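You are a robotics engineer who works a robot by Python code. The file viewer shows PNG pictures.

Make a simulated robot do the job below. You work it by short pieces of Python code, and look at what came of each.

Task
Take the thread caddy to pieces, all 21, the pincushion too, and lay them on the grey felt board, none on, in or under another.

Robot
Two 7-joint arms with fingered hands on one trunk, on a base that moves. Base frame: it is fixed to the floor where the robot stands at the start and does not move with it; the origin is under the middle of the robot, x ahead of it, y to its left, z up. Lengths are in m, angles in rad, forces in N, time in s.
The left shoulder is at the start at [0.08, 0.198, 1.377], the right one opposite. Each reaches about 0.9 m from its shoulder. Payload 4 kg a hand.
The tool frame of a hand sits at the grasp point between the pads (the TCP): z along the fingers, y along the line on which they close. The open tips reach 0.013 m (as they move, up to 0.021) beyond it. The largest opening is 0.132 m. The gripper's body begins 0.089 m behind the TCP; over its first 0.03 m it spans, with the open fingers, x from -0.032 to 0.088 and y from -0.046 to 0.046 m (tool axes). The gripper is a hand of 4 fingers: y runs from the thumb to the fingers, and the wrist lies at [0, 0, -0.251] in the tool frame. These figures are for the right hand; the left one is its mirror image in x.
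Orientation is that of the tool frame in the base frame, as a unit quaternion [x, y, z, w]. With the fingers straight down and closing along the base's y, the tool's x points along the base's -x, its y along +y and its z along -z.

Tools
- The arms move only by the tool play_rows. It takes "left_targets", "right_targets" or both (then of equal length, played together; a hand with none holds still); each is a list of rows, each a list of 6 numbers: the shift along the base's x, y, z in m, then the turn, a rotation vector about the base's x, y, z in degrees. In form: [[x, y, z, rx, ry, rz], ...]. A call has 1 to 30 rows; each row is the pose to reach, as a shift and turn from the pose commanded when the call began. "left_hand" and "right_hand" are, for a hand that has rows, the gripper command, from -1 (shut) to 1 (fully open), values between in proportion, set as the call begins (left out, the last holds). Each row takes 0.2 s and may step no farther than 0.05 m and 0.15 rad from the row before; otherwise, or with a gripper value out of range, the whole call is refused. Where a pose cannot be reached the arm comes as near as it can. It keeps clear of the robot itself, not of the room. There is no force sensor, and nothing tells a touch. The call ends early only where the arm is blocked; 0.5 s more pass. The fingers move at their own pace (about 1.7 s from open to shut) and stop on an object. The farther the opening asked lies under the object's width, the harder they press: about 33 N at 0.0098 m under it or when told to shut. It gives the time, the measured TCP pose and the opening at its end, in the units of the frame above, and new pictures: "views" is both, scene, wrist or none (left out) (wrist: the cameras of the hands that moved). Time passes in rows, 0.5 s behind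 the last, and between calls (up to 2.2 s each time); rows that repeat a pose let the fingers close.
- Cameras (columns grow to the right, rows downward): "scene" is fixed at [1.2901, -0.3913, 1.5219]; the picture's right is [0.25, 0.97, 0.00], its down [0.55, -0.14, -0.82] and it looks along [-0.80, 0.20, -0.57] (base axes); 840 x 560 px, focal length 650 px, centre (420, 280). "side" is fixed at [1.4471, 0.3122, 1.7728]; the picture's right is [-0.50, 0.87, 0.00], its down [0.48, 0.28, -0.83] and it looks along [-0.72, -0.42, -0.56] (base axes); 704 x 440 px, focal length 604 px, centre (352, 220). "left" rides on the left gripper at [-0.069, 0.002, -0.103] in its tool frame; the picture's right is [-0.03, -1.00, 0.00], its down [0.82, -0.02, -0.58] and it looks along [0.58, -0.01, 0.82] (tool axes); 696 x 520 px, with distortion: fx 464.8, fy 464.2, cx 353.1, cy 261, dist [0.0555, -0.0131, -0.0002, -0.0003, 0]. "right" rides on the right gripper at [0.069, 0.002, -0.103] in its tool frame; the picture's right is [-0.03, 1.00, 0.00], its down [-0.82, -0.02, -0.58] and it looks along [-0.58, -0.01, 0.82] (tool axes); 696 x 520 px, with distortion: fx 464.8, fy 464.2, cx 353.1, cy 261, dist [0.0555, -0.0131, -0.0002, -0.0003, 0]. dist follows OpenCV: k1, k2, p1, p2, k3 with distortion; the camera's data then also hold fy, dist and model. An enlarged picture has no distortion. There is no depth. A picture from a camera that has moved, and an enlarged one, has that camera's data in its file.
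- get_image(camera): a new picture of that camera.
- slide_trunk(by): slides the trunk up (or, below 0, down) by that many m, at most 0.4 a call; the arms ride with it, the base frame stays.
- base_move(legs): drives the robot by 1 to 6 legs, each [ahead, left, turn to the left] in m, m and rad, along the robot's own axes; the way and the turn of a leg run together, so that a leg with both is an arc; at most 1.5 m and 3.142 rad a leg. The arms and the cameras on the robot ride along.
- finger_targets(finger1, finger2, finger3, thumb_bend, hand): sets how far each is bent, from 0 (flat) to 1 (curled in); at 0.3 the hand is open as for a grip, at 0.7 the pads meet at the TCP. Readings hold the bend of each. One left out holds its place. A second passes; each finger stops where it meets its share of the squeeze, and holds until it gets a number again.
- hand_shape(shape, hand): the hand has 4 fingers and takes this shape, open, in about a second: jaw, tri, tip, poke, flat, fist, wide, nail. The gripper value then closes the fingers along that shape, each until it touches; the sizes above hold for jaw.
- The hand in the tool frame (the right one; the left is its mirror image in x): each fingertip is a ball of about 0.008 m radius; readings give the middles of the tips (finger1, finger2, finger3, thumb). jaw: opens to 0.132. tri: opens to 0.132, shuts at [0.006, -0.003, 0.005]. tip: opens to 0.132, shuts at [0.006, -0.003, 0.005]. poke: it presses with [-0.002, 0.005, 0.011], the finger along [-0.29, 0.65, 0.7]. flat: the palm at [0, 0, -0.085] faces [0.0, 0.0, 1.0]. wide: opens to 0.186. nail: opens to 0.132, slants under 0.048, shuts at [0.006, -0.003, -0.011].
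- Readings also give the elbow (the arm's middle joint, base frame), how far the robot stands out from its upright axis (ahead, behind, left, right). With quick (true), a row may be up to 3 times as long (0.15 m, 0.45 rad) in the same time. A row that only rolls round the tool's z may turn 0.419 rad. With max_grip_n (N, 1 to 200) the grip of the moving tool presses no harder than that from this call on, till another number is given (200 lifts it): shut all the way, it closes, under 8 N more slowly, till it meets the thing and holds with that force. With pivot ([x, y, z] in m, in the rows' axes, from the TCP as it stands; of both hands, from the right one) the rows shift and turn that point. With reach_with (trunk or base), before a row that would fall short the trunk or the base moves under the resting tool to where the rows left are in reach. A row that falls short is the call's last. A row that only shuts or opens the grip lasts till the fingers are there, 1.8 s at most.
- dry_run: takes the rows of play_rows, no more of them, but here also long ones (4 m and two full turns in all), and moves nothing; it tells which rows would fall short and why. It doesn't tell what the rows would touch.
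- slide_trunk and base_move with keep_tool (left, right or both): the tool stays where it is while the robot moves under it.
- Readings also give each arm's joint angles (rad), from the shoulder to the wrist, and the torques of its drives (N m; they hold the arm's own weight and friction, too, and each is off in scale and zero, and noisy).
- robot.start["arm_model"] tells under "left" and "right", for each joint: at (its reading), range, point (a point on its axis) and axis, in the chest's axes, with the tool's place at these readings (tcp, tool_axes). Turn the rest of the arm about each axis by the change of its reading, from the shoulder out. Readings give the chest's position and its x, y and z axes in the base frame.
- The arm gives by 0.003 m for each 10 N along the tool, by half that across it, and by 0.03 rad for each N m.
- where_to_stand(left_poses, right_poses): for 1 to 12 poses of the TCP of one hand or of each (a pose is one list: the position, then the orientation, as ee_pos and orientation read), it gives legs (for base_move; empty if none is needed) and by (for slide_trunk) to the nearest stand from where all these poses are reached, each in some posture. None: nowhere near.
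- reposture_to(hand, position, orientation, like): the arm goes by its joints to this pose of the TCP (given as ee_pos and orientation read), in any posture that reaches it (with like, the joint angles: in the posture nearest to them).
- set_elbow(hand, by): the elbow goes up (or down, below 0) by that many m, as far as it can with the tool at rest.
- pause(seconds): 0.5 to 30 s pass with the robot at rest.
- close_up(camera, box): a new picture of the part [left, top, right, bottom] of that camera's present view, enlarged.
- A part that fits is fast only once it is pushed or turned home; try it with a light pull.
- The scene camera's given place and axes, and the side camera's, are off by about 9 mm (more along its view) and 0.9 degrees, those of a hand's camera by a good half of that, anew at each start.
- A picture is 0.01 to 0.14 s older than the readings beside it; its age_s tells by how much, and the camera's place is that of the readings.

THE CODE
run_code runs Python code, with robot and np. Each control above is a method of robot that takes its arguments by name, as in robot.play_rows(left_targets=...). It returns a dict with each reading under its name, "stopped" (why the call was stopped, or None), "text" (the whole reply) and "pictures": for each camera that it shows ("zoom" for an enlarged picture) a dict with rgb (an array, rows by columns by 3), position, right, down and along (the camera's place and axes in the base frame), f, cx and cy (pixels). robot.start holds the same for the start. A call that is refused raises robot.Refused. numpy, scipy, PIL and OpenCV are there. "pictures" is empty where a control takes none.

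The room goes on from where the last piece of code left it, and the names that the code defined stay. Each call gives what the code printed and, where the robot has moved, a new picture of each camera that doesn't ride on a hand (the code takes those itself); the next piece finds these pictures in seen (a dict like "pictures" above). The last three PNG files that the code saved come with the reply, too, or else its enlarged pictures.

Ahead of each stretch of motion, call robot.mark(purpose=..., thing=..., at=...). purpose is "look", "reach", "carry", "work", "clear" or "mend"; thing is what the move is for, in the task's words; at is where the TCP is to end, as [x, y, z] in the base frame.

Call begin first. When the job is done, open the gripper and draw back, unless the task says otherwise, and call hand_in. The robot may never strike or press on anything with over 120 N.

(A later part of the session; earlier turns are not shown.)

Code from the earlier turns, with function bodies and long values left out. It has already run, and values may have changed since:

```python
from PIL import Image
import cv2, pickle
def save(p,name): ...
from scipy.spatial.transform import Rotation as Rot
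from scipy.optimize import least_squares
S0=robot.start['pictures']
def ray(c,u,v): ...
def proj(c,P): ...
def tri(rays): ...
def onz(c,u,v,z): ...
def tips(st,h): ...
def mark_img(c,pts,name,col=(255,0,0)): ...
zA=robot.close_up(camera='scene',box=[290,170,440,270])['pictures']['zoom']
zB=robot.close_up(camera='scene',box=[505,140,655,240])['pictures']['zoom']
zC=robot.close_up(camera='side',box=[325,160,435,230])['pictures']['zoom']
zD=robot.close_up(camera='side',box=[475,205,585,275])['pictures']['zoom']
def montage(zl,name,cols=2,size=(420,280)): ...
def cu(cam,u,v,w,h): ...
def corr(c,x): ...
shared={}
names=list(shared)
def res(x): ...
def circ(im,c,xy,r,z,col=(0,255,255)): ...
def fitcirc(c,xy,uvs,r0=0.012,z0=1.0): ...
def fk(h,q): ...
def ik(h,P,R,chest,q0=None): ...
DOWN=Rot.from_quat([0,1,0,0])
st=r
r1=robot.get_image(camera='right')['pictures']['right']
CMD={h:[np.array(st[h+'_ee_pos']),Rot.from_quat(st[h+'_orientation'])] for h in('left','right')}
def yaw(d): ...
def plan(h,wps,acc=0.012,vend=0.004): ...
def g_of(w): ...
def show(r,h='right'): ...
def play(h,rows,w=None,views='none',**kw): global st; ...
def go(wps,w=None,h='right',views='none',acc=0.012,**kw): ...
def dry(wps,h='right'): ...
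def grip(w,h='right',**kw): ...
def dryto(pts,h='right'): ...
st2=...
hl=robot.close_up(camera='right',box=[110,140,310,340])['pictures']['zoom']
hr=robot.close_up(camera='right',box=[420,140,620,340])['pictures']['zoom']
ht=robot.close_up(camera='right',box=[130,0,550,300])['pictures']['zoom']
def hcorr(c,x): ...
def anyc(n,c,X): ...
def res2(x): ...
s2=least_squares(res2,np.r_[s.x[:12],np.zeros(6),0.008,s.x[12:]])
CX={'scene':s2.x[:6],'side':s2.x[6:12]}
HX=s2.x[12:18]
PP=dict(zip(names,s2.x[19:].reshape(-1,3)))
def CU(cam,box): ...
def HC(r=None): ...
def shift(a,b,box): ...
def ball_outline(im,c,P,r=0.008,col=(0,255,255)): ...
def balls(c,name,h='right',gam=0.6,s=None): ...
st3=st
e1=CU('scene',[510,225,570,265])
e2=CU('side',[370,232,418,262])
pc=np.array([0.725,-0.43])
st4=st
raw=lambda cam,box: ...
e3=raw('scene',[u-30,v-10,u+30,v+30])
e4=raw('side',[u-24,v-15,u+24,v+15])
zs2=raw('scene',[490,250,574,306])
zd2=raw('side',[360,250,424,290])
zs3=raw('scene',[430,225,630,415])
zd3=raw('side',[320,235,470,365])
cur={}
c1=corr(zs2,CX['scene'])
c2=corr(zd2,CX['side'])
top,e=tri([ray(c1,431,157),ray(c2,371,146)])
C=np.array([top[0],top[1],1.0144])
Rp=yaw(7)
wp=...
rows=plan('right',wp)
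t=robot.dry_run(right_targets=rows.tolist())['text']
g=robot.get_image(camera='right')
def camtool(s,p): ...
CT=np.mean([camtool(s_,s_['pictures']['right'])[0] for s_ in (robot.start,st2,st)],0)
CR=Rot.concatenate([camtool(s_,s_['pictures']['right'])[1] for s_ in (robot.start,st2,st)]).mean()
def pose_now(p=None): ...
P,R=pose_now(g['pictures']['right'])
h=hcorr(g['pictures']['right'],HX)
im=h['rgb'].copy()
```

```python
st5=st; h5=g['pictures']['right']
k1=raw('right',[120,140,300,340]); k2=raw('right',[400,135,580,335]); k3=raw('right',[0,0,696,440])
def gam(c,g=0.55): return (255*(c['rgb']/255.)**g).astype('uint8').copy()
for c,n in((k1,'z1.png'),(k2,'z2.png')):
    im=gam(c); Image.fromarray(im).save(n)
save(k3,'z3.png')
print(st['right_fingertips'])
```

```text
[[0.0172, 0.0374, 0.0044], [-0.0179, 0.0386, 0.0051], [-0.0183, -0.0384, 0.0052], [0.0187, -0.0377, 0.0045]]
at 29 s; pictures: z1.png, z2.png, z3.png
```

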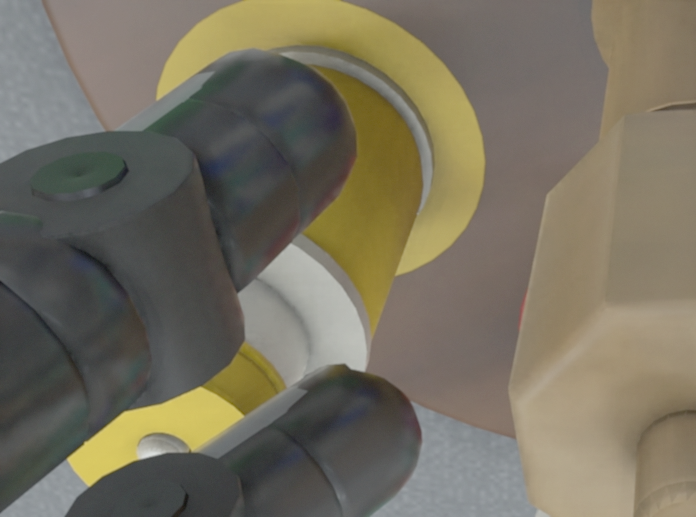

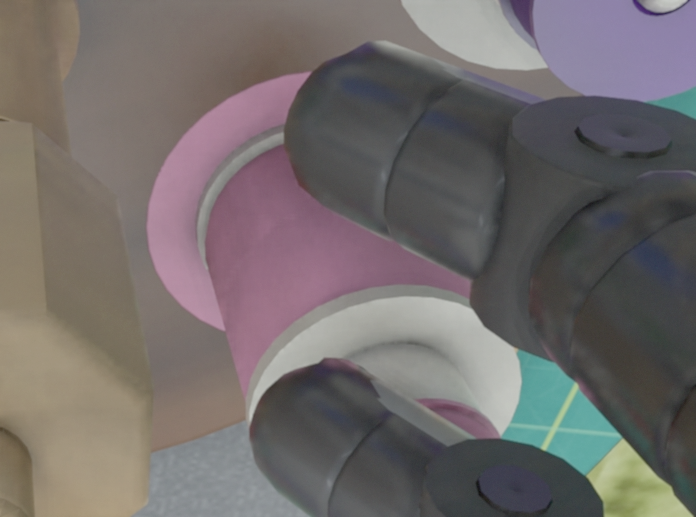

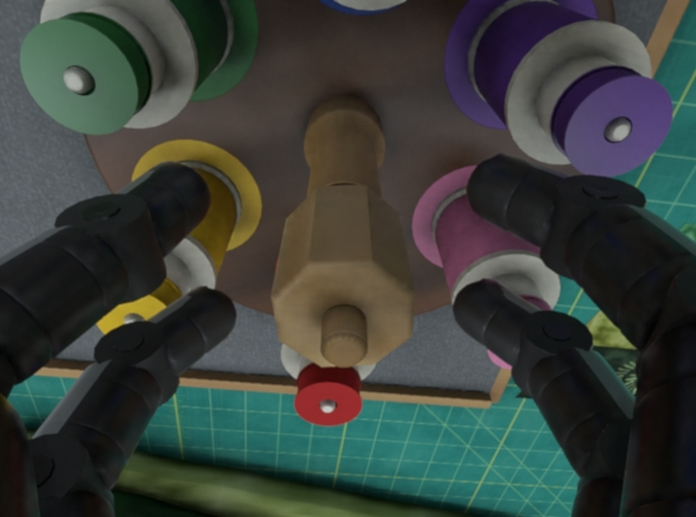

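```python
CT0=np.array([0.069,0.002,-0.103]); CR0=CR
def fixed(n,c,x):
    d=dict(c); b=corr(S0[n],x)
    for k in('position','right','down','along'): d[k]=b[k]
    return d
def handcam(c,P,R,x):
    d=dict(c); M=(R*CR0*Rot.from_rotvec(x[3:6])).as_matrix()
    d['position']=P+R.apply(CT0+x[:3]); d['right'],d['down'],d['along']=M.T
    return d
def rd(s,h='right'): return np.array(s[h+'_ee_pos']),Rot.from_quat(s[h+'_orientation'])
st1={'right_ee_pos':[0.4923,-0.2577,1.0371],'right_orientation':[0.001,1,0,-0.003]}
poses={'0':rd(robot.start),'L':rd(robot.start,'left'),'1':rd(st1),'2':rd(st2),'3':rd(st3),'4':rd(st4),'5':rd(st5)}
pk=list(poses)
FT=lambda s,h='right':np.array(s[h+'_fingertips'])
f0=FT(robot.start);fl=FT(robot.start,'left')
kn=[('scene',zA,'0',f0[1],(677,389)),('scene',zA,'0',f0[2],(162,457)),('scene',zA,'0',f0[3],(145,391)),
('scene',zB,'L',fl[0],(647,388)),('scene',zB,'L',fl[1],(590,335)),('scene',zB,'L',fl[2],(151,390)),('scene',zB,'L',fl[3],(200,446)),
('side',zC,'0',f0[0],(501,334)),('side',zC,'0',f0[1],(457,383)),('side',zC,'0',f0[2],(113,277)),('side',zC,'0',f0[3],(161,232)),
('side',zD,'L',fl[0],(548,400)),('side',zD,'L',fl[3],(116,267)),
('scene',e1,'3',FT(st3)[2],(268,327)),('scene',e1,'3',FT(st3)[1],(608,285)),('side',e2,'3',FT(st3)[2],(152,245)),('side',e2,'3',FT(st3)[1],(380,324)),
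('scene',e3,'4',FT(st4)[2],(213,338)),('scene',e3,'4',FT(st4)[1],(600,267)),('side',e4,'4',FT(st4)[2],(163,245)),('side',e4,'4',FT(st4)[1],(338,320))]
nomt=lambda w:np.array([[0.018,w/2+0.008,0.005],[-0.018,w/2+0.008,0.005],[-0.018,-w/2-0.008,0.005],[0.018,-w/2-0.008,0.005]])
t2=nomt(0.0702);t5=nomt(0.0603)
sil2=[(hl,t2[3],[(305,135),(295,100),(270,72),(240,57),(295,178)]),(hl,t2[2],[(380,435),(370,402),(345,378),(372,468)]),
(hr,t2[0],[(258,115),(268,78),(295,48),(265,152),(290,182)]),(hr,t2[1],[(212,412),(222,380),(250,356),(222,448)]),
(k1,t5[3],[(356,140),(345,100),(318,72),(290,58),(345,182)]),(k1,t5[2],[(421,437),(410,402),(385,380),(410,475)]),
(k2,t5[0],[(284,135),(293,100),(320,66),(293,170),(318,200)]),(k2,t5[1],[(250,430),(260,398),(285,374),(260,468)])]
obs={k:[(n,c,None,uv) for n,c,uv in shared[k][:2]] for k in names}
for k,uv in dict(green=(83,70),purple=(615,46),yellow=(146,340),pink=(578,322),red=(367,433)).items(): obs[k].append(('right',ht,'2',uv))
obs['black']+=[('right',S0['right'],'0',(157,481)),('right',r1,'1',(134,289.5))]
for k,uv in dict(green=(79,79),purple=(618.5,130),red=(328,406)).items():
    a=proj(corr(zs3,CX['scene']),cur[k]); b=proj(corr(zd3,CX['side']),cur[k])
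    obs[k+'2']=[('scene',zs3,None,a),('side',zd3,None,b),('right',k3,'5',uv)]
obs['stud']=[('scene',zs2,None,(431,157)),('side',zd2,None,(371,146)),('right',k3,'5',(344,348))]
on=list(obs); Pi=np.array([PP[k] if k in PP else (cur[k[:-1]] if k!='stud' else top) for k in on])
def res3(x):
    X={'scene':x[:6],'side':x[6:12]}; hx=x[12:18]; rb=x[18]; n0=19+6*len(pk)
    D=x[19:n0].reshape(-1,6); P=x[n0:].reshape(-1,3); r=[]
    TP={k:(poses[k][0]+D[i,:3],Rot.from_rotvec(D[i,3:])*poses[k][1]) for i,k in enumerate(pk)}
    for c,Pk,uvs in sil2:
        cc=handcam(c,np.zeros(3),Rot.identity(),hx)
        for uv in uvs:
            o,d=ray(cc,*uv); r.append((np.linalg.norm(np.cross(Pk-o,d))-rb)/0.0006)
    for n,c,k,ft,uv in kn: r+=list((proj(fixed(n,c,X[n]),TP[k][0]+TP[k][1].apply(ft))-uv)/c['f']/0.0008)
    for i,k in enumerate(on):
        for n,c,pi,uv in obs[k]:
            cc=handcam(c,*TP[pi],hx) if n=='right' else fixed(n,c,X[n])
            r+=list((proj(cc,P[i])-uv)/c['f']/(0.003 if n=='right' else 0.0003))
    r+=list((P[:6,2]-P[:6,2].mean())/0.0003)+list((P[8:11,2]-P[8:11,2].mean())/0.0004)
    for n in X: r+=list(X[n][:3]/0.009)+list(X[n][3:]/0.01)
    r+=list(hx[:3]/0.004)+list(hx[3:]/0.007)+[(rb-0.008)/0.0003]
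    sg=np.ones(len(pk))*0.001; sg[2]=0.003
    r+=list((D[:,:3]/sg[:,None]).ravel())+list(D[:,3:].ravel()/0.002)
    return np.array(r)
s3=least_squares(res3,np.r_[s2.x[:12],np.zeros(6),0.008,np.zeros(6*len(pk)),Pi.ravel()],x_scale=0.001)
print(s3.cost,s3.x[:19].round(4)); print(res3(s3.x).round(1)[:160]); n0=19+6*len(pk)
print(s3.x[19:n0].reshape(-1,6).round(4))
P3=dict(zip(on,s3.x[n0:].reshape(-1,3)))
for k in P3: print(k,P3[k].round(4))
```

```text
27.053334684897134 [-0.0207  0.0008 -0.0118  0.0003  0.0059  0.0009 -0.0021 -0.0072  0.0021
 -0.0042 -0.0116 -0.0054 -0.0009  0.0019  0.0073  0.0032  0.0052  0.004
  0.0081]
[ 0.1  0.5  0.5  0.3 -0.5  0.7  0.4 -0.2  0.7  0.6  0.7  0.5  0.3 -0.3
  0.9  0.8  0.1  0.3 -0.2 -0.  -0.2 -0.2 -0.5  0.1 -0.4 -1.1  0.3  0.
 -0.2 -0.3 -0.2 -0.4 -0.4 -0.6 -0.9 -0.4  1.  -0.5 -1.2 -0.8 -0.5  0.
  0.5 -0.2  0.4  0.2  0.6  0.2 -0.8  0.2 -0.   0.2  0.7  0.2 -0.3 -0.
 -0.6  0.5 -0.  -0.1 -1.4  0.2 -0.5 -0.  -0.4  0.3  0.4 -0.   0.7  0.3
  0.7  0.3 -0.3 -0.   1.2  0.3 -0.2 -0.6 -0.4 -0.2  0.1  0.1  0.5  0.2
 -0.  -0.5 -0.2  0.4  0.1  0.3  0.1  0.2 -0.3 -0.6 -0.1  0.6  0.4 -0.6
  0.2  0.2  0.4  0.4  0.  -0.9 -0.3 -0.   0.2 -0.3 -0.5 -0.1  0.2 -0.1
  0.1  0.2  0.  -0.3  0.   0.   0.  -0.  -0.2 -0.2  0.1  0.6 -0.2 -1.
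 -0.6  1.1  0.1  0.  -0.  -0.1 -0.   0.1  0.1 -0.  -0.2  0.3  0.1 -0.2
 -0.4 -0.1  0.3  0.   0.2  0.3  0.3 -0.  -0.5 -0.   0.  -0.3  0.2 -0.2
 -0.3  0.1 -0.1 -0.3  0.1  0.8]
[[ 0.0004  0.0002 -0.0005 -0.0002 -0.0003 -0.0002]
 [-0.0012  0.0006  0.0006 -0.0003  0.      0.0001]
 [-0.0013  0.0008 -0.0014  0.0001  0.0001 -0.    ]
 [-0.0002  0.0005 -0.0005  0.0003  0.      0.0003]
 [ 0.0007  0.0004  0.0008  0.0001 -0.0001  0.    ]
 [ 0.0004 -0.0012  0.0003 -0.0001 -0.     -0.0001]
 [ 0.0002 -0.0005 -0.0005  0.0001  0.0002  0.0003]]
green [ 0.5942 -0.1435  1.0149]
blue [ 0.5557 -0.0801  1.0149]
purple [ 0.5918 -0.0156  1.0151]
pink [ 0.6658 -0.0145  1.015 ]
red [ 0.7037 -0.0779  1.0148]
yellow [ 0.6679 -0.1424  1.0148]
felt [ 0.4267 -0.4693  0.9118]
table [ 0.3963 -0.5117  0.8982]
rail1 [ 0.8014 -0.4807  0.9199]
rail2 [0.8185 0.0381 0.9198]
rail3 [0.8116 0.0384 0.9198]
black [ 0.5842 -0.3792  0.9224]
green2 [ 0.5925 -0.1426  1.0149]
purple2 [ 0.5919 -0.0149  1.0152]
red2 [ 0.7027 -0.0783  1.0147]
stud [ 0.6285 -0.0784  1.0587]
at 29 s; pictures: none, as the robot has not moved
```

```python
CX={'scene':s3.x[:6],'side':s3.x[6:12]}; HXT=s3.x[12:18]
def CU(cam,box):
    z=raw(cam,box)
    return fixed(cam,z,CX[cam]) if cam in CX else HCp(z)
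def HCp(p):
    P,R=pose_now(p); P2,R2=rd(st)
    return handcam(p,(P+P2)/2,Rot.concatenate([R,R2]).mean(),HXT)
def HC(r=None): return HCp((r or robot.get_image(camera='right'))['pictures']['right'])
C=np.array([0.6285,-0.0786,1.015])
robot.mark(purpose='work',thing='post of the caddy',at=[C[0],C[1],1.039])
r=grip(0.0,max_grip_n=25); print(r['right_fingertips'],r['right_joint torques'])
b0=raw('scene',[440,250,620,410])
r=go([(CMD['right'][0]+[0,0,0.004],None,0,0.0015)]); print(r['right_fingertips'],r['right_joint torques'])
b1=raw('scene',[440,250,620,410]); save(b1,'z1.png')
def cmp(b0,b1):
    for n,bx in dict(post=(380,250,450,350),red=(440,380,560,500),base=(300,490,560,550),green=(170,230,260,350)).items(): print(n,shift(b0,b1,bx))
cmp(b0,b1); print(b1['f'])
```

```text
t 30.8 stop None pos [0.6266, -0.0789, 1.0337] err mm [-2.6  0.4 -1.3] rot [-0.004 -0.004  0.002] w 0.0098
[[0.0184, 0.0117, 0.0049], [-0.0181, 0.0171, 0.0066], [-0.0189, -0.0158, 0.0052], [0.019, -0.0096, 0.0049]] [-3.07, 10.9, 13.49, 6.48, -0.23, -0.06, -0.05]
t 32.1 stop None pos [0.6293, -0.0801, 1.0334] err mm [ 0.1 -0.8 -5.6] rot [-0.004 -0.002  0.002] w 0.0077
[[0.0175, 0.0079, 0.0029], [-0.0186, 0.0138, 0.0056], [-0.0175, -0.0139, 0.0041], [0.0203, -0.002, 0.0016]] [-2.24, 16.33, 20.23, 9.82, -0.3, -0.16, -0.09]
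post [-2.23  0.6 ]
red [-1.66  1.22]
base [-1.38  1.62]
green [-2.63  0.24]
2275.7
at 32 s; pictures: scene, side, z1.png
```

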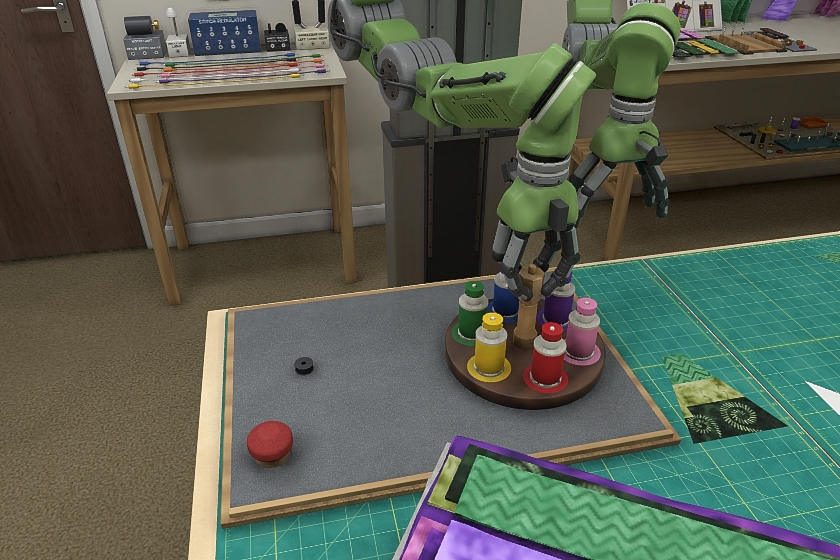

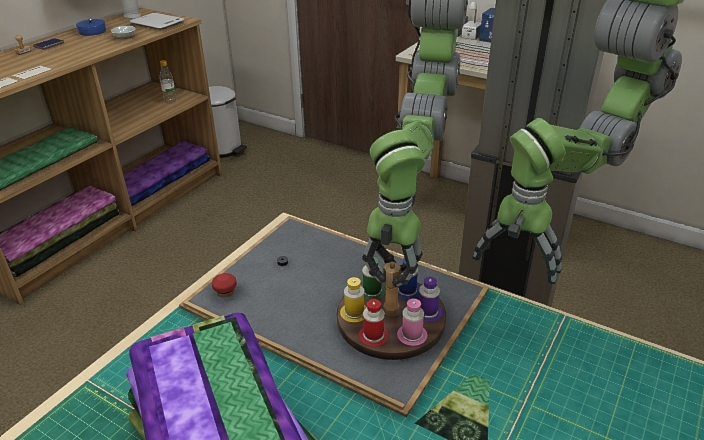

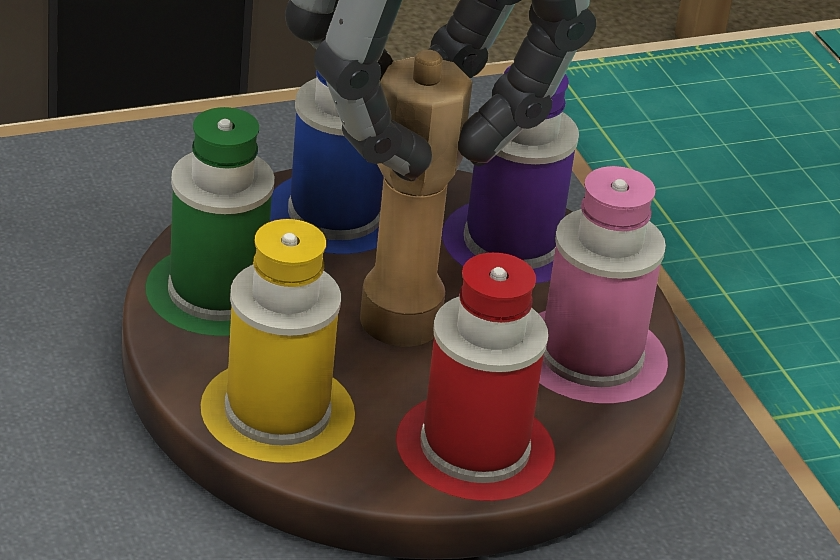

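```python
h=HC(); Image.fromarray(gam(h,0.7)).save('r.png')
balls(CU('side',[365,250,421,300]),'z1.png')
print(st['text'])
```

```text
t: 32.1
left_ee_pos: [0.4793, 0.1169, 1.0365]
left_orientation: [-0.001, 1.0, 0.0, -0.001]
left_width: 0.1316
left_shape: jaw
left_bend: [0.3, 0.3, 0.3, 0.3]
left_fingertips: [[-0.0182, 0.0741, 0.0048], [0.0183, 0.0741, 0.0052], [0.0186, -0.0741, 0.005], [-0.0179, -0.0747, 0.005]]
left_joint angles: [-0.272, -0.808, 1.44, 1.36, 2.039, 2.646, -2.402]
left_joint torques: [-0.03, 4.44, 10.17, 6.72, -0.04, 0.04, 0.06]
left_elbow: [0.1936, 0.1972, 1.197]
right_ee_pos: [0.6293, -0.0801, 1.0334]
right_orientation: [-0.062, 0.998, -0.002, 0.001]
right_width: 0.0077
right_shape: jaw
right_bend: [0.71, 0.67, 0.67, 0.73]
right_fingertips: [[0.0175, 0.0079, 0.0029], [-0.0186, 0.0138, 0.0056], [-0.0175, -0.0139, 0.0041], [0.0203, -0.002, 0.0016]]
right_joint angles: [-0.265, -0.099, 1.248, 0.745, 2.213, 2.419, 0.787]
right_joint torques: [-2.24, 16.33, 20.23, 9.82, -0.3, -0.16, -0.09]
right_elbow: [0.334, -0.1574, 1.223]
right joints allow a turn about the tool's z of: [2.443, -4.014]
trunk travel left (down, up): [-0.834, 0.006]
robot x, y, heading: [0.1058, -0.0008, -0.003]
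stands out: [0.58, 0.275, 0.298, 0.281]
chest position: [0.112, -0.0011, 1.4264]
chest axes: [[1.0, 0.0, -0.0028], [0.0, 1.0, -0.0002], [0.0028, 0.0002, 1.0]]
at 32 s; pictures: r.png, z1.png
```

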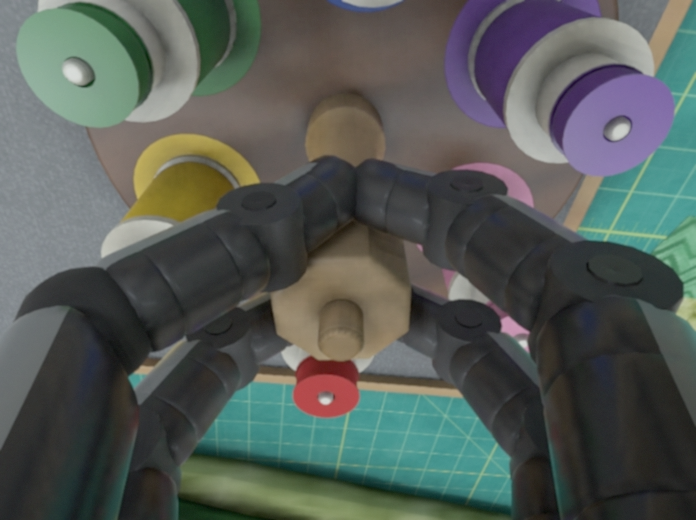

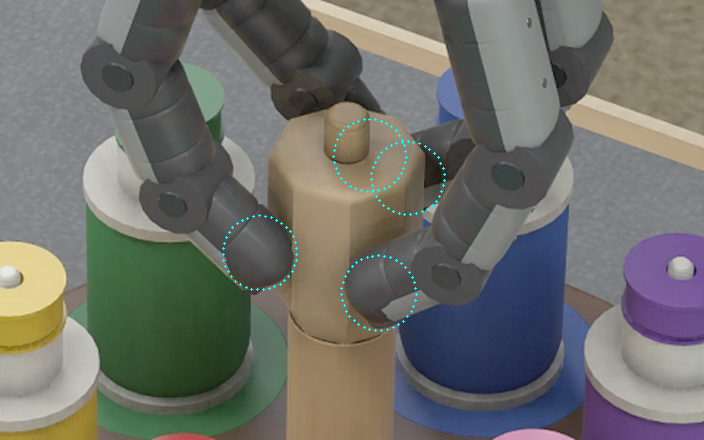

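```python
Pq=CMD['right'][0].copy(); Pq[2]=1.035
robot.mark(purpose='work',thing='post of the caddy',at=list(Pq))
hb=HC()
r=go([(Pq,None,0,0.002),(Pq,yaw(32),0,0.02)]); print(r['right_fingertips'],r['right_joint torques'])
b2=raw('scene',[440,250,620,410]); save(b2,'z1.png'); cmp(b1,b2)
h=HC(); Image.fromarray(gam(h,0.7)).save('r.png')
```

```text
t 34.7 stop None pos [0.6304, -0.0776, 1.0321] err mm [ 1.2  1.7 -2.9] rot [-0.001  0.002 -0.01 ] w 0.0061
[[0.018, 0.009, 0.0027], [-0.0183, 0.0086, 0.0041], [-0.0175, -0.0139, 0.0041], [0.0218, -0.0002, 0.0009]] [-2.12, 12.17, 16.98, 8.0, -0.54, -0.04, -0.45]
post [-0.3   3.85]
red [-0.4   3.61]
base [-2.37  3.84]
green [-0.72  5.3 ]
at 35 s; pictures: scene, side, z1.png, r.png
```

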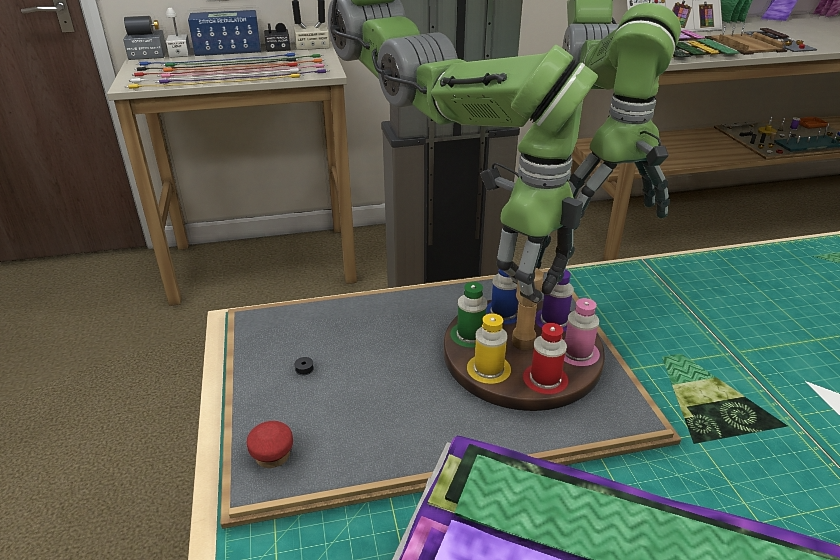

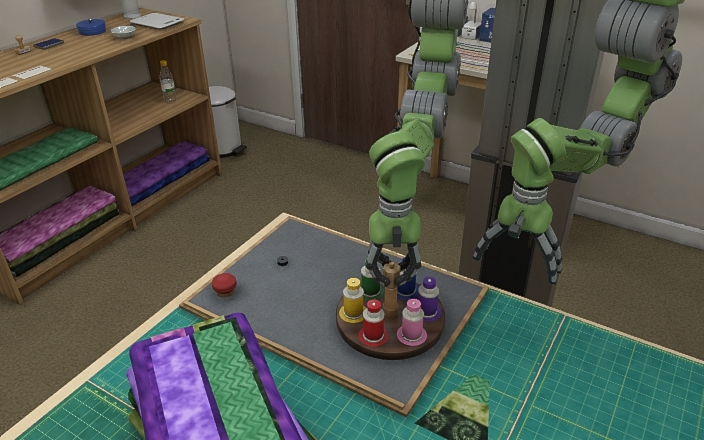

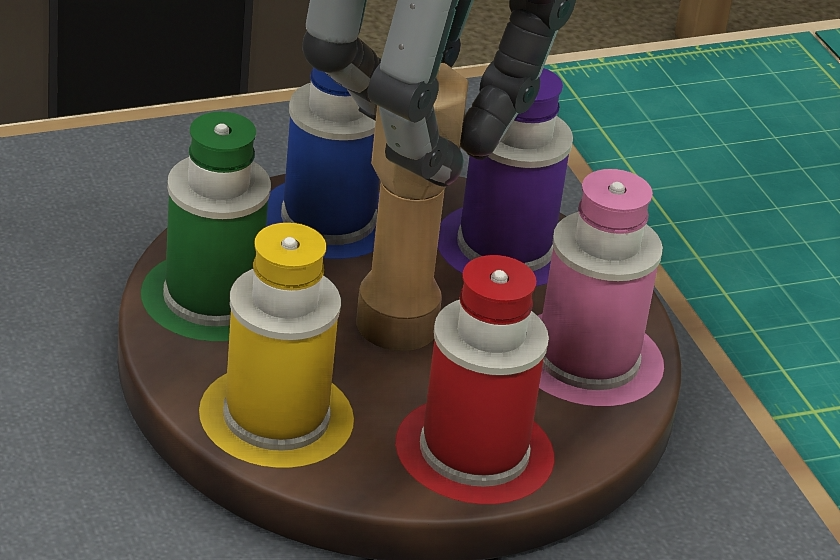

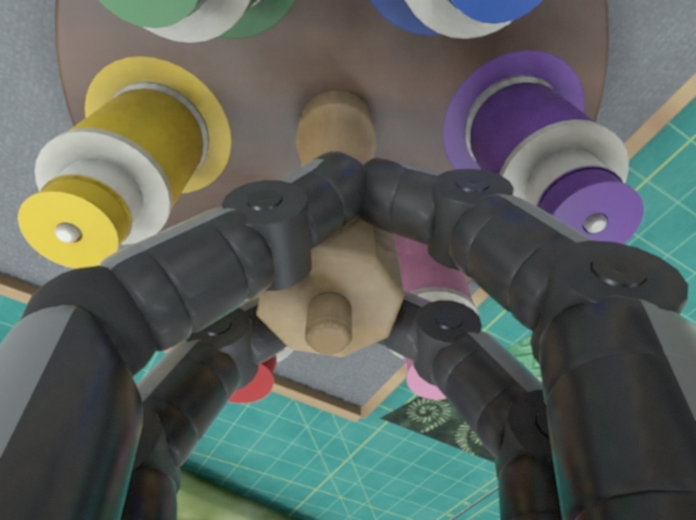

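```python
k4=CU('right',[230,220,430,370]); Image.fromarray(gam(k4,0.7)).save('z1.png')
k5=CU('side',[360,250,424,330]); Image.fromarray(gam(k5,0.7)).save('z2.png')
k6=CU('scene',[495,290,555,355]); Image.fromarray(gam(k6,0.7)).save('z3.png')
```

```text
at 35 s; pictures: z1.png, z2.png, z3.png
```

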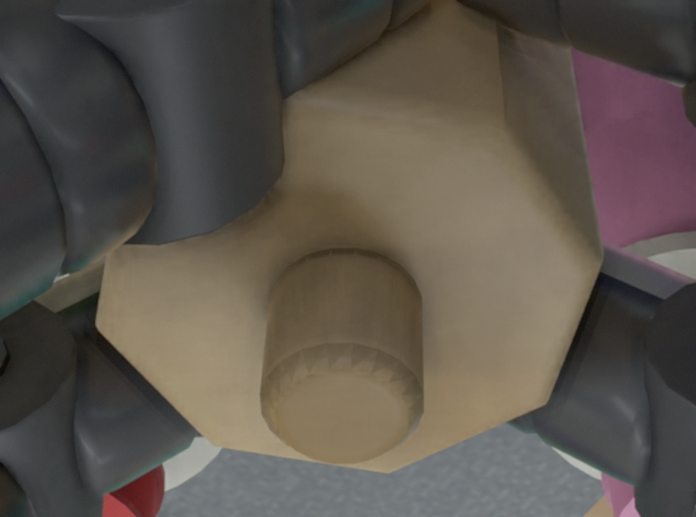

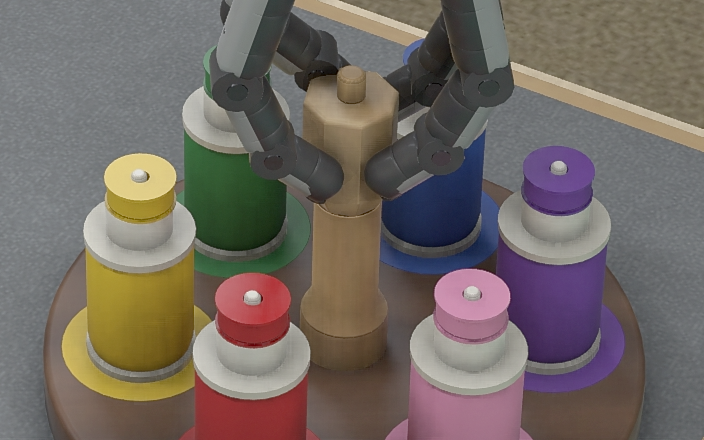

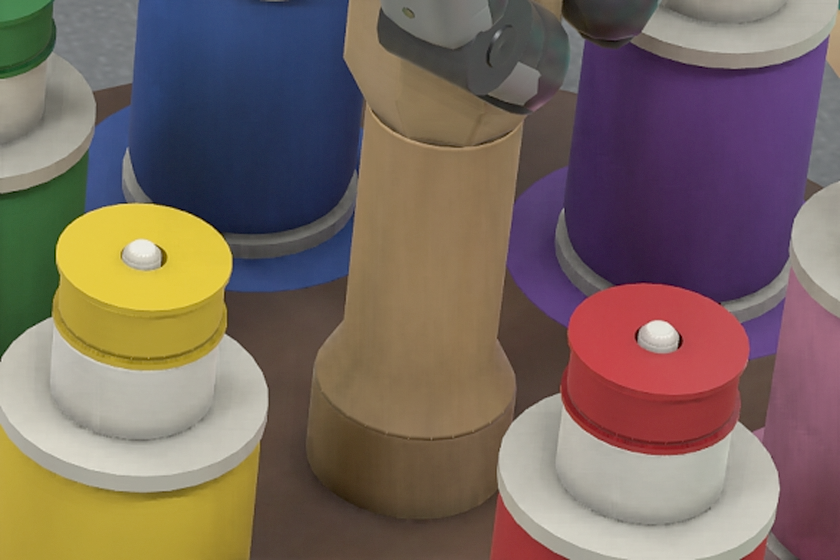

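```python
V=np.array([onz(k4,u,v,1.0475) for u,v in [(96,325),(216,446),(388,472),(546,404),(603,256),(505,122)]])
def fitc(V):
    s=least_squares(lambda x:np.linalg.norm(V[:,:2]-x[:2],axis=1)-x[2],[*V[:,:2].mean(0),0.017]); return s.x
x=fitc(V); d=V[:,:2]-x[:2]; print(x.round(4),(np.degrees(np.arctan2(d[:,1],d[:,0]))%45).round(1))
bb=fixed('scene',b2,CX['scene'])
Q={k:onz(bb,*uv,1.015) for k,uv in dict(green=(222,129),yellow=(290,243),red=(499,276),pink=(617,187)).items()}
for k in Q: print(k,Q[k].round(4))
print('centre',(Q['green']+Q['pink'])/2, np.degrees(np.arctan2(*(Q['pink']-Q['green'])[[1,0]])), 'before',np.degrees(np.arctan2(*(P3['pink']-P3['green'])[[1,0]])))
```

```text
[ 0.6315 -0.0799  0.017 ] [38.9 40.6 38.6 38.4 40.5 38.5]
green [ 0.5949 -0.1454  1.015 ]
yellow [ 0.6687 -0.1442  1.015 ]
red [ 0.7047 -0.0799  1.015 ]
pink [ 0.6667 -0.0163  1.015 ]
centre [ 0.6308034 -0.0808364  1.015    ] 60.90186583232827 before 60.95162565467737
at 35 s; pictures: none, as the robot has not moved
```

```python
C=np.array([0.6310,-0.0804,1.015])
robot.mark(purpose='mend',thing='post of the caddy',at=[C[0],C[1],1.047])
d=np.array([C[0],C[1],1.047])-CMD['right'][0]
r=play('right',[[0]*6,[0]*6,list(d*0.5)+[0,0,0],list(d)+[0,0,0]],w=0.07)
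r=robot.hand_shape(shape='tri',hand='right'); st=r; print(r['text'])
h=HC(); Image.fromarray(gam(h,0.7)).save('r.png')
```

```text
t 37.1 stop None pos [0.631, -0.0788, 1.0456] err mm [ 0.   1.6 -1.4] rot [ 0.002  0.001 -0.002] w 0.0706
t: 38.0
left_ee_pos: [0.4796, 0.1173, 1.0367]
left_orientation: [-0.001, 1.0, 0.0, -0.001]
left_width: 0.1316
left_shape: jaw
left_bend: [0.3, 0.3, 0.3, 0.3]
left_fingertips: [[-0.0182, 0.0741, 0.0048], [0.0183, 0.0741, 0.0052], [0.0186, -0.0741, 0.005], [-0.0179, -0.0747, 0.005]]
left_joint angles: [-0.272, -0.805, 1.438, 1.358, 2.039, 2.646, -2.402]
left_joint torques: [-0.05, 4.7, 10.45, 6.39, -0.04, 0.02, 0.08]
left_elbow: [0.1936, 0.1972, 1.197]
right_ee_pos: [0.6309, -0.0792, 1.0458]
right_orientation: [-0.275, 0.962, 0.001, -0.001]
right_width: 0.1288
right_shape: tri
right_bend: [0.3, 0.3, 0.3, 0.32]
right_fingertips: [[0.0182, 0.073, 0.0049], [-0.018, 0.0745, 0.006], [-0.0177, -0.074, 0.0058], [0.0179, -0.0746, 0.0063]]
right_joint angles: [-0.258, -0.093, 1.328, 0.649, 2.224, 2.41, 0.354]
right_joint torques: [-3.21, 10.9, 13.56, 6.49, -0.2, 0.03, -0.11]
right_elbow: [0.3377, -0.1594, 1.2397]
trunk travel left (down, up): [-0.834, 0.006]
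robot x, y, heading: [0.1058, -0.0008, -0.003]
stands out: [0.589, 0.275, 0.297, 0.28]
chest position: [0.1094, -0.0004, 1.4266]
chest axes: [[1.0, 0.0, -0.0017], [0.0, 1.0, -0.0002], [0.0017, 0.0002, 1.0]]
at 38 s; pictures: scene, side, r.png
```

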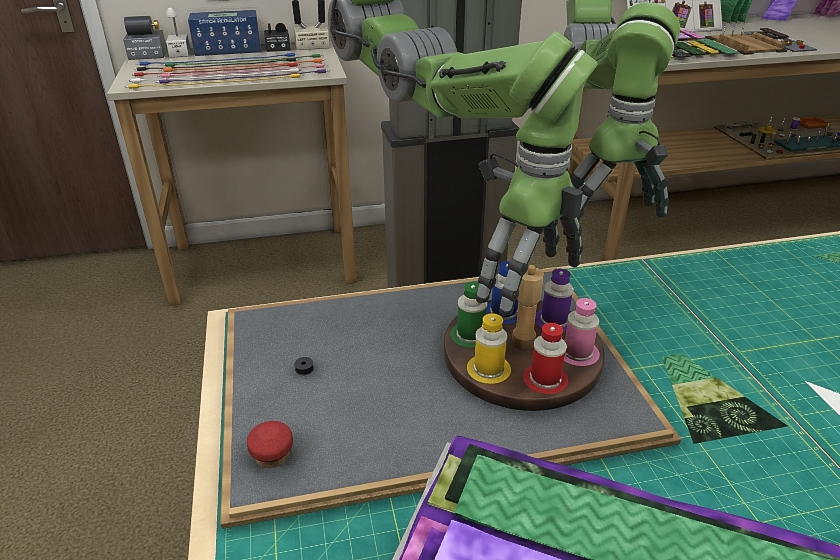

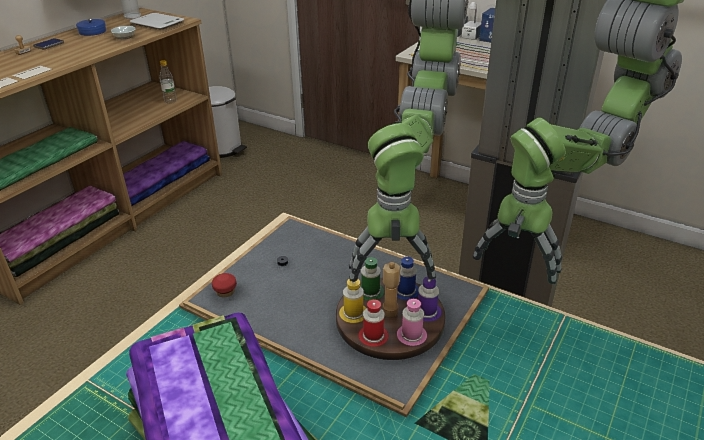

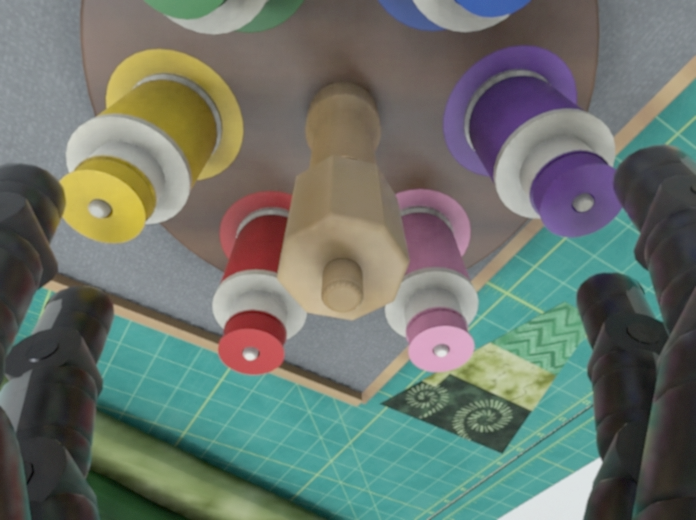

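```python
robot.mark(purpose='reach',thing='post of the caddy',at=[C[0],C[1],1.04])
rows=plan('right',[((C[0],C[1],1.043),yaw(17),0,0.02)])
r=play('right',rows,w=0.05,views='wrist'); print(len(rows),r['right_fingertips'],r['right_bend'])
h=HC(); Image.fromarray(gam(h,0.7)).save('r.png')
balls(CU('side',[345,215,441,300]),'z1.png')
```

```text
t 39.7 stop None pos [0.6315, -0.0816, 1.0441] err mm [ 0.5 -1.2  1.1] rot [0.002 0.    0.   ] w 0.0539
6 [[0.018, 0.0316, 0.0041], [-0.0177, 0.0312, 0.0048], [-0.0185, -0.0332, 0.0049], [0.0178, -0.038, 0.0059]] [0.55, 0.56, 0.55, 0.52]
at 40 s; pictures: scene, side, r.png, z1.png
```

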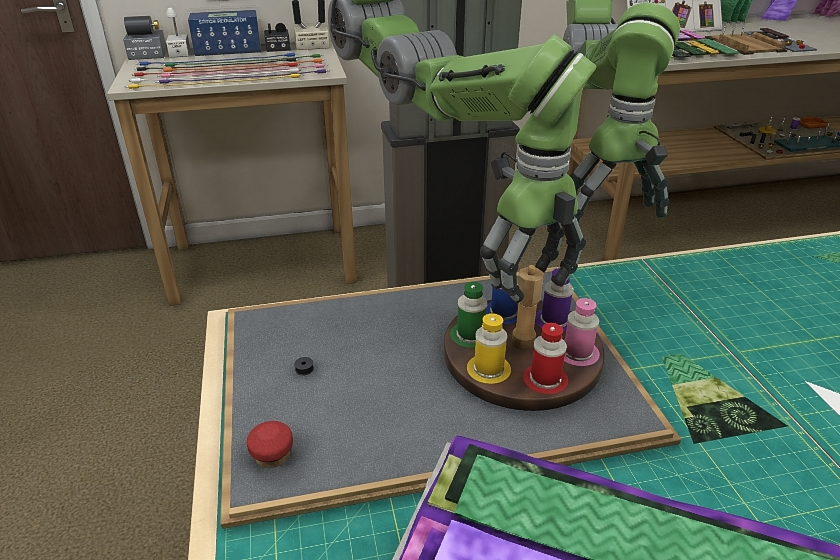

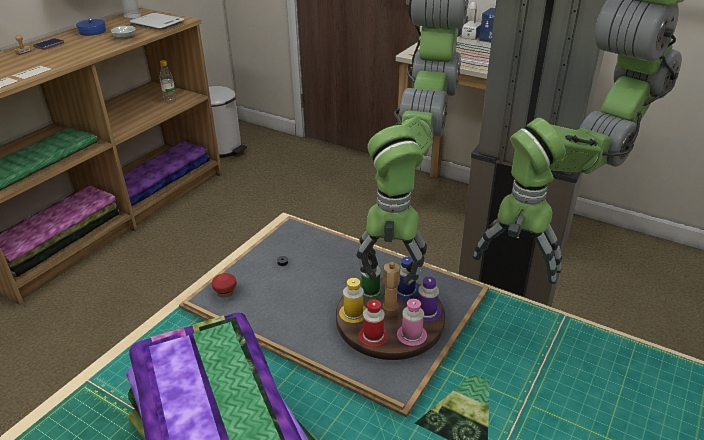

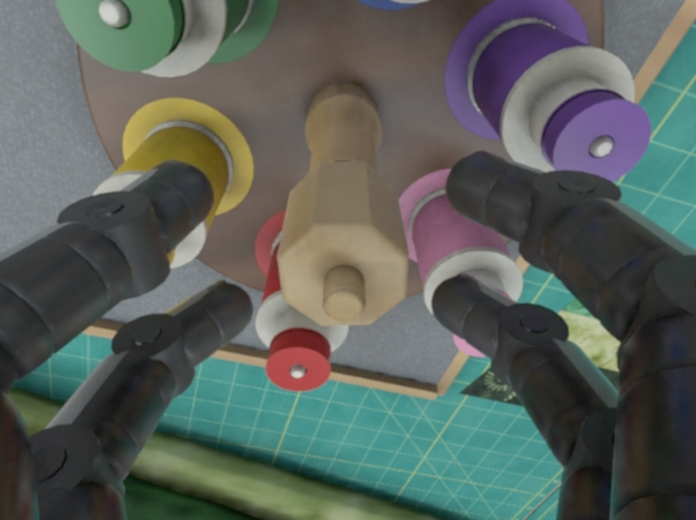

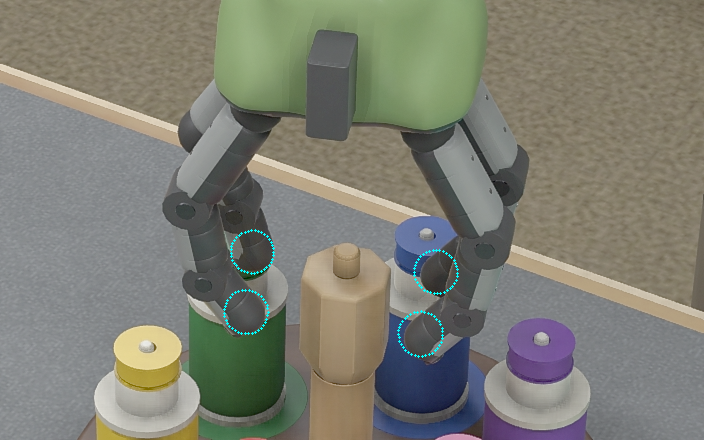

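```python
FAR=np.array([-0.018,-0.0005,0.005]); NEAR=np.array([0.018,0,0.005])
def tcp_for(P,R,off=FAR): return np.array(P)-R.apply(off)
Pt=tcp_for([C[0],C[1],1.033],yaw(17))
robot.mark(purpose='reach',thing='post of the caddy',at=list(Pt))
r=go([(Pt,yaw(17),0,0.012)])
r=grip(0.0,max_grip_n=200,views='wrist'); print(r['right_fingertips'],r['right_joint torques'])
h=HC(); Image.fromarray(gam(h,0.7)).save('r.png')
balls(CU('side',[345,215,441,300]),'z1.png')
```

```text
t 40.7 stop None pos [0.6149, -0.0862, 1.0365] err mm [ 1.3 -1.  -1.5] rot [ 0.004 -0.001  0.   ] w 0.0496
t 45.8 stop None pos [0.6145, -0.086, 1.0363] err mm [ 0.9 -0.8 -1.7] rot [0.002 0.    0.   ] w 0.0096
[[0.018, 0.0059, 0.0048], [-0.0176, 0.0223, 0.0045], [-0.0181, -0.02, 0.0041], [0.0182, -0.0027, 0.0027]] [-2.96, 11.08, 14.84, 7.3, -0.36, -0.14, -0.17]
at 46 s; pictures: scene, side, r.png, z1.png
```

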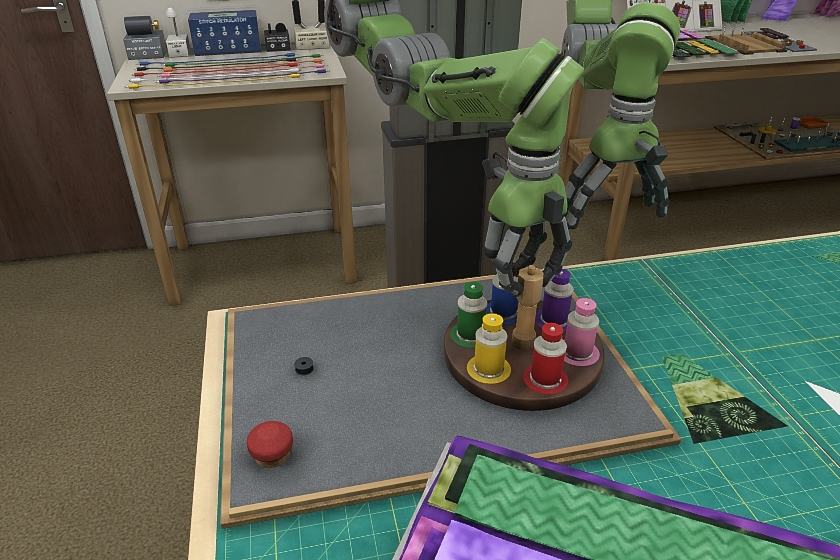

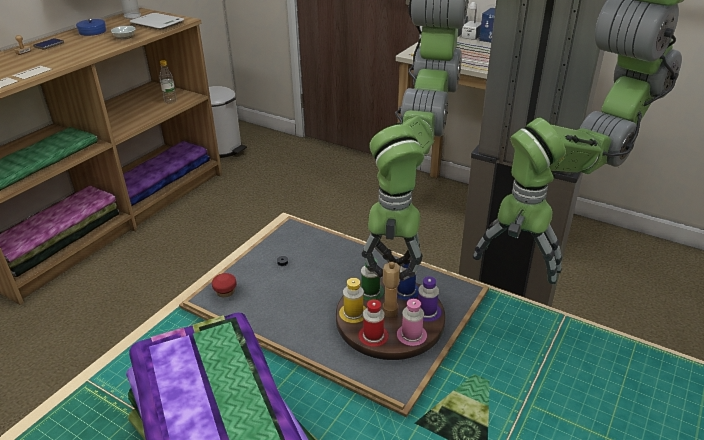

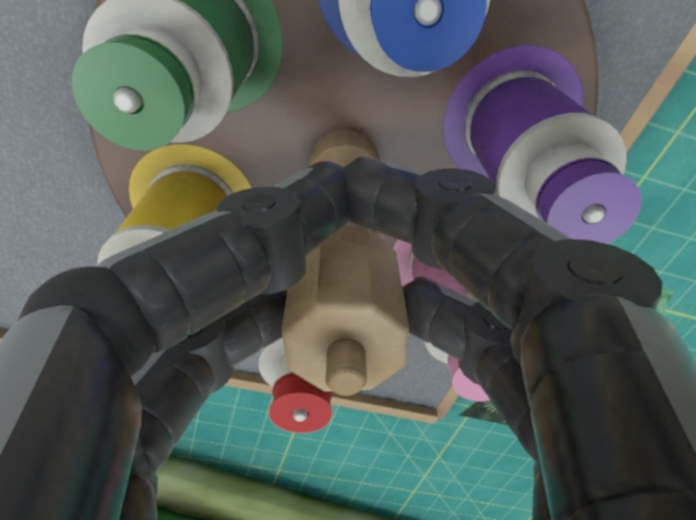

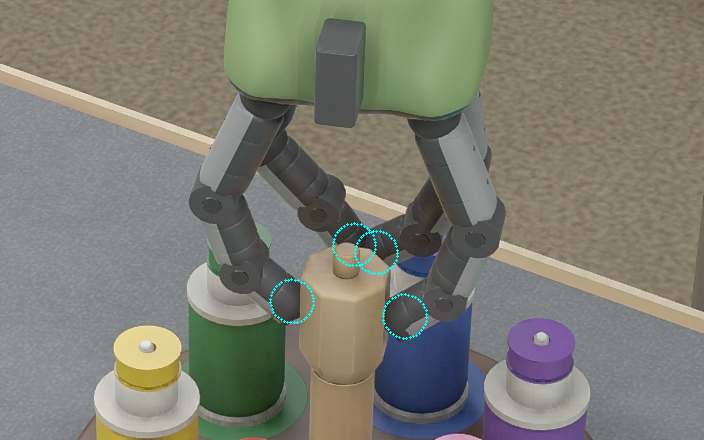

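```python
def turn_rows(ax,deg,dz=0,step=7.5,h='right'):
    P0=CMD[h][0]; n=int(np.ceil(abs(deg)/step))+1
    w=np.ones(n); w[0]=w[-1]=0.5; f=np.cumsum(w)/w.sum(); rows=[]
    for t in f:
        R=Rot.from_euler('z',deg*t,degrees=True); v=np.r_[P0[:2]-ax[:2],0]
        rows.append(list(R.apply(v)-v+[0,0,dz*t])+[0,0,deg*t])
    return np.array(rows)
robot.mark(purpose='work',thing='post of the caddy',at=list(tcp_for([C[0],C[1],1.033],yaw(62))))
b0=raw('scene',[440,250,620,410]); p0=raw('scene',[495,290,555,355])
r=play('right',turn_rows(C,45,0.0003,6),views='wrist'); print(r['right_fingertips'],r['right_joint torques'])
b1=raw('scene',[440,250,620,410]); cmp(b0,b1); save(b1,'z1.png')
h=HC(); Image.fromarray(gam(h,0.7)).save('r.png')
p1=raw('scene',[495,290,555,355]); Image.fromarray(gam(p1,0.7)).save('z2.png')
```

```text
t 48.6 stop None pos [0.6224, -0.0973, 1.037] err mm [ 0.3 -1.2 -1.3] rot [0.005 0.003 0.   ] w 0.0096
[[0.018, 0.0059, 0.0048], [-0.0177, 0.0215, 0.0035], [-0.0181, -0.02, 0.0041], [0.0182, -0.0027, 0.0027]] [-2.96, 10.91, 14.85, 7.14, -0.3, 0.34, -0.16]
post [ 0.04 -0.35]
red [-0.02 -0.09]
base [ 0.01 -0.1 ]
green [-0.08 -0.07]
at 50 s; pictures: scene, side, z1.png, r.png, z2.png
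```

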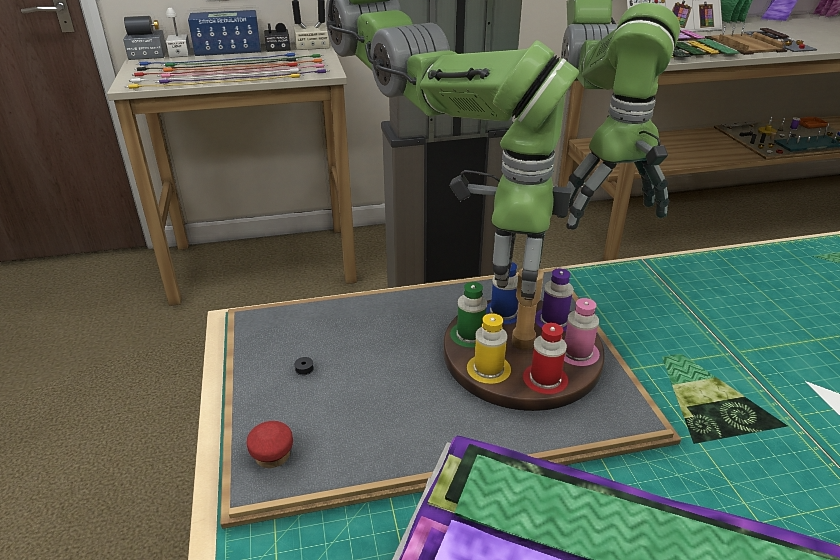

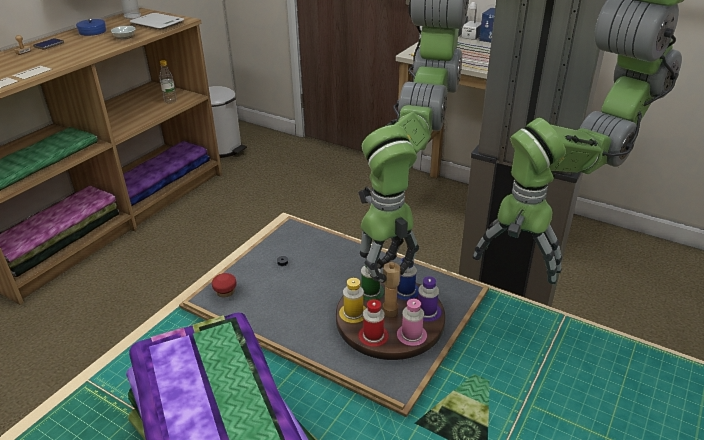

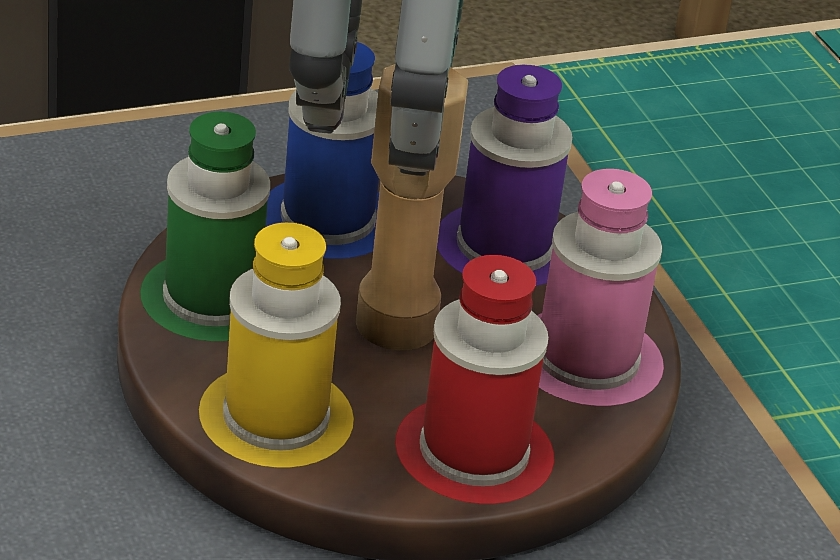

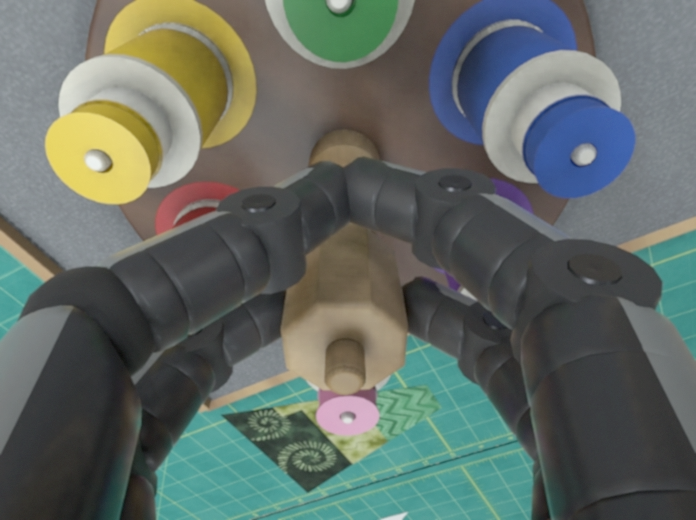

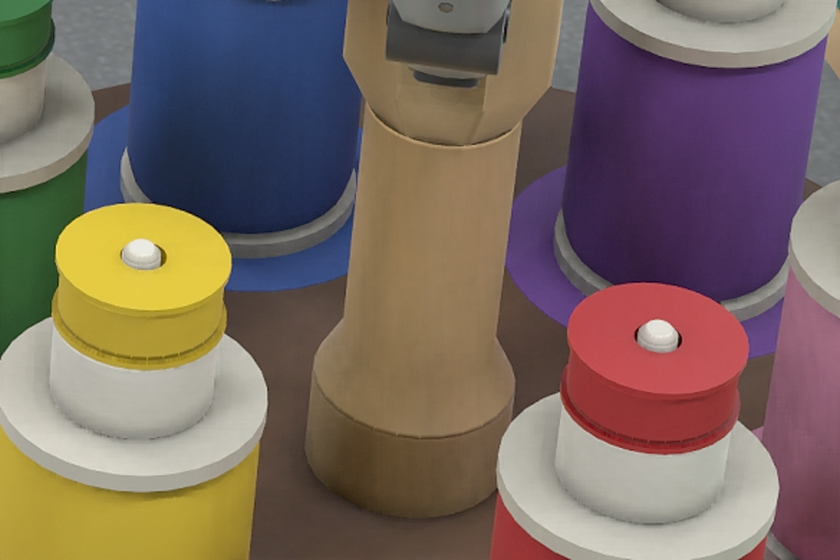

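```python
print('seam',shift(p0,p1,(365,110,525,165)),'foot line',shift(p0,p1,(330,410,490,455)),'foot bottom',shift(p0,p1,(330,480,490,535)),'yellow',shift(p0,p1,(50,200,240,320)))
def enh(c,b):
    g_=cv2.cvtColor(c['rgb'],cv2.COLOR_RGB2GRAY)[b[1]:b[3],b[0]:b[2]].astype(np.float32)
    return np.clip(128+10*(cv2.GaussianBlur(g_,(0,0),1.5)-cv2.GaussianBlur(g_,(0,0),14)),0,255).astype('uint8')
Image.fromarray(np.hstack([enh(c,(280,80,540,550)) for c in (k6,p0,p1)])).save('z1.png')
```

```text
seam [-0.41 -1.23] foot line [ 1.13 -1.03] foot bottom [-0.35 -1.08] yellow [-0.22 -0.15]
at 50 s; pictures: z1.png
```

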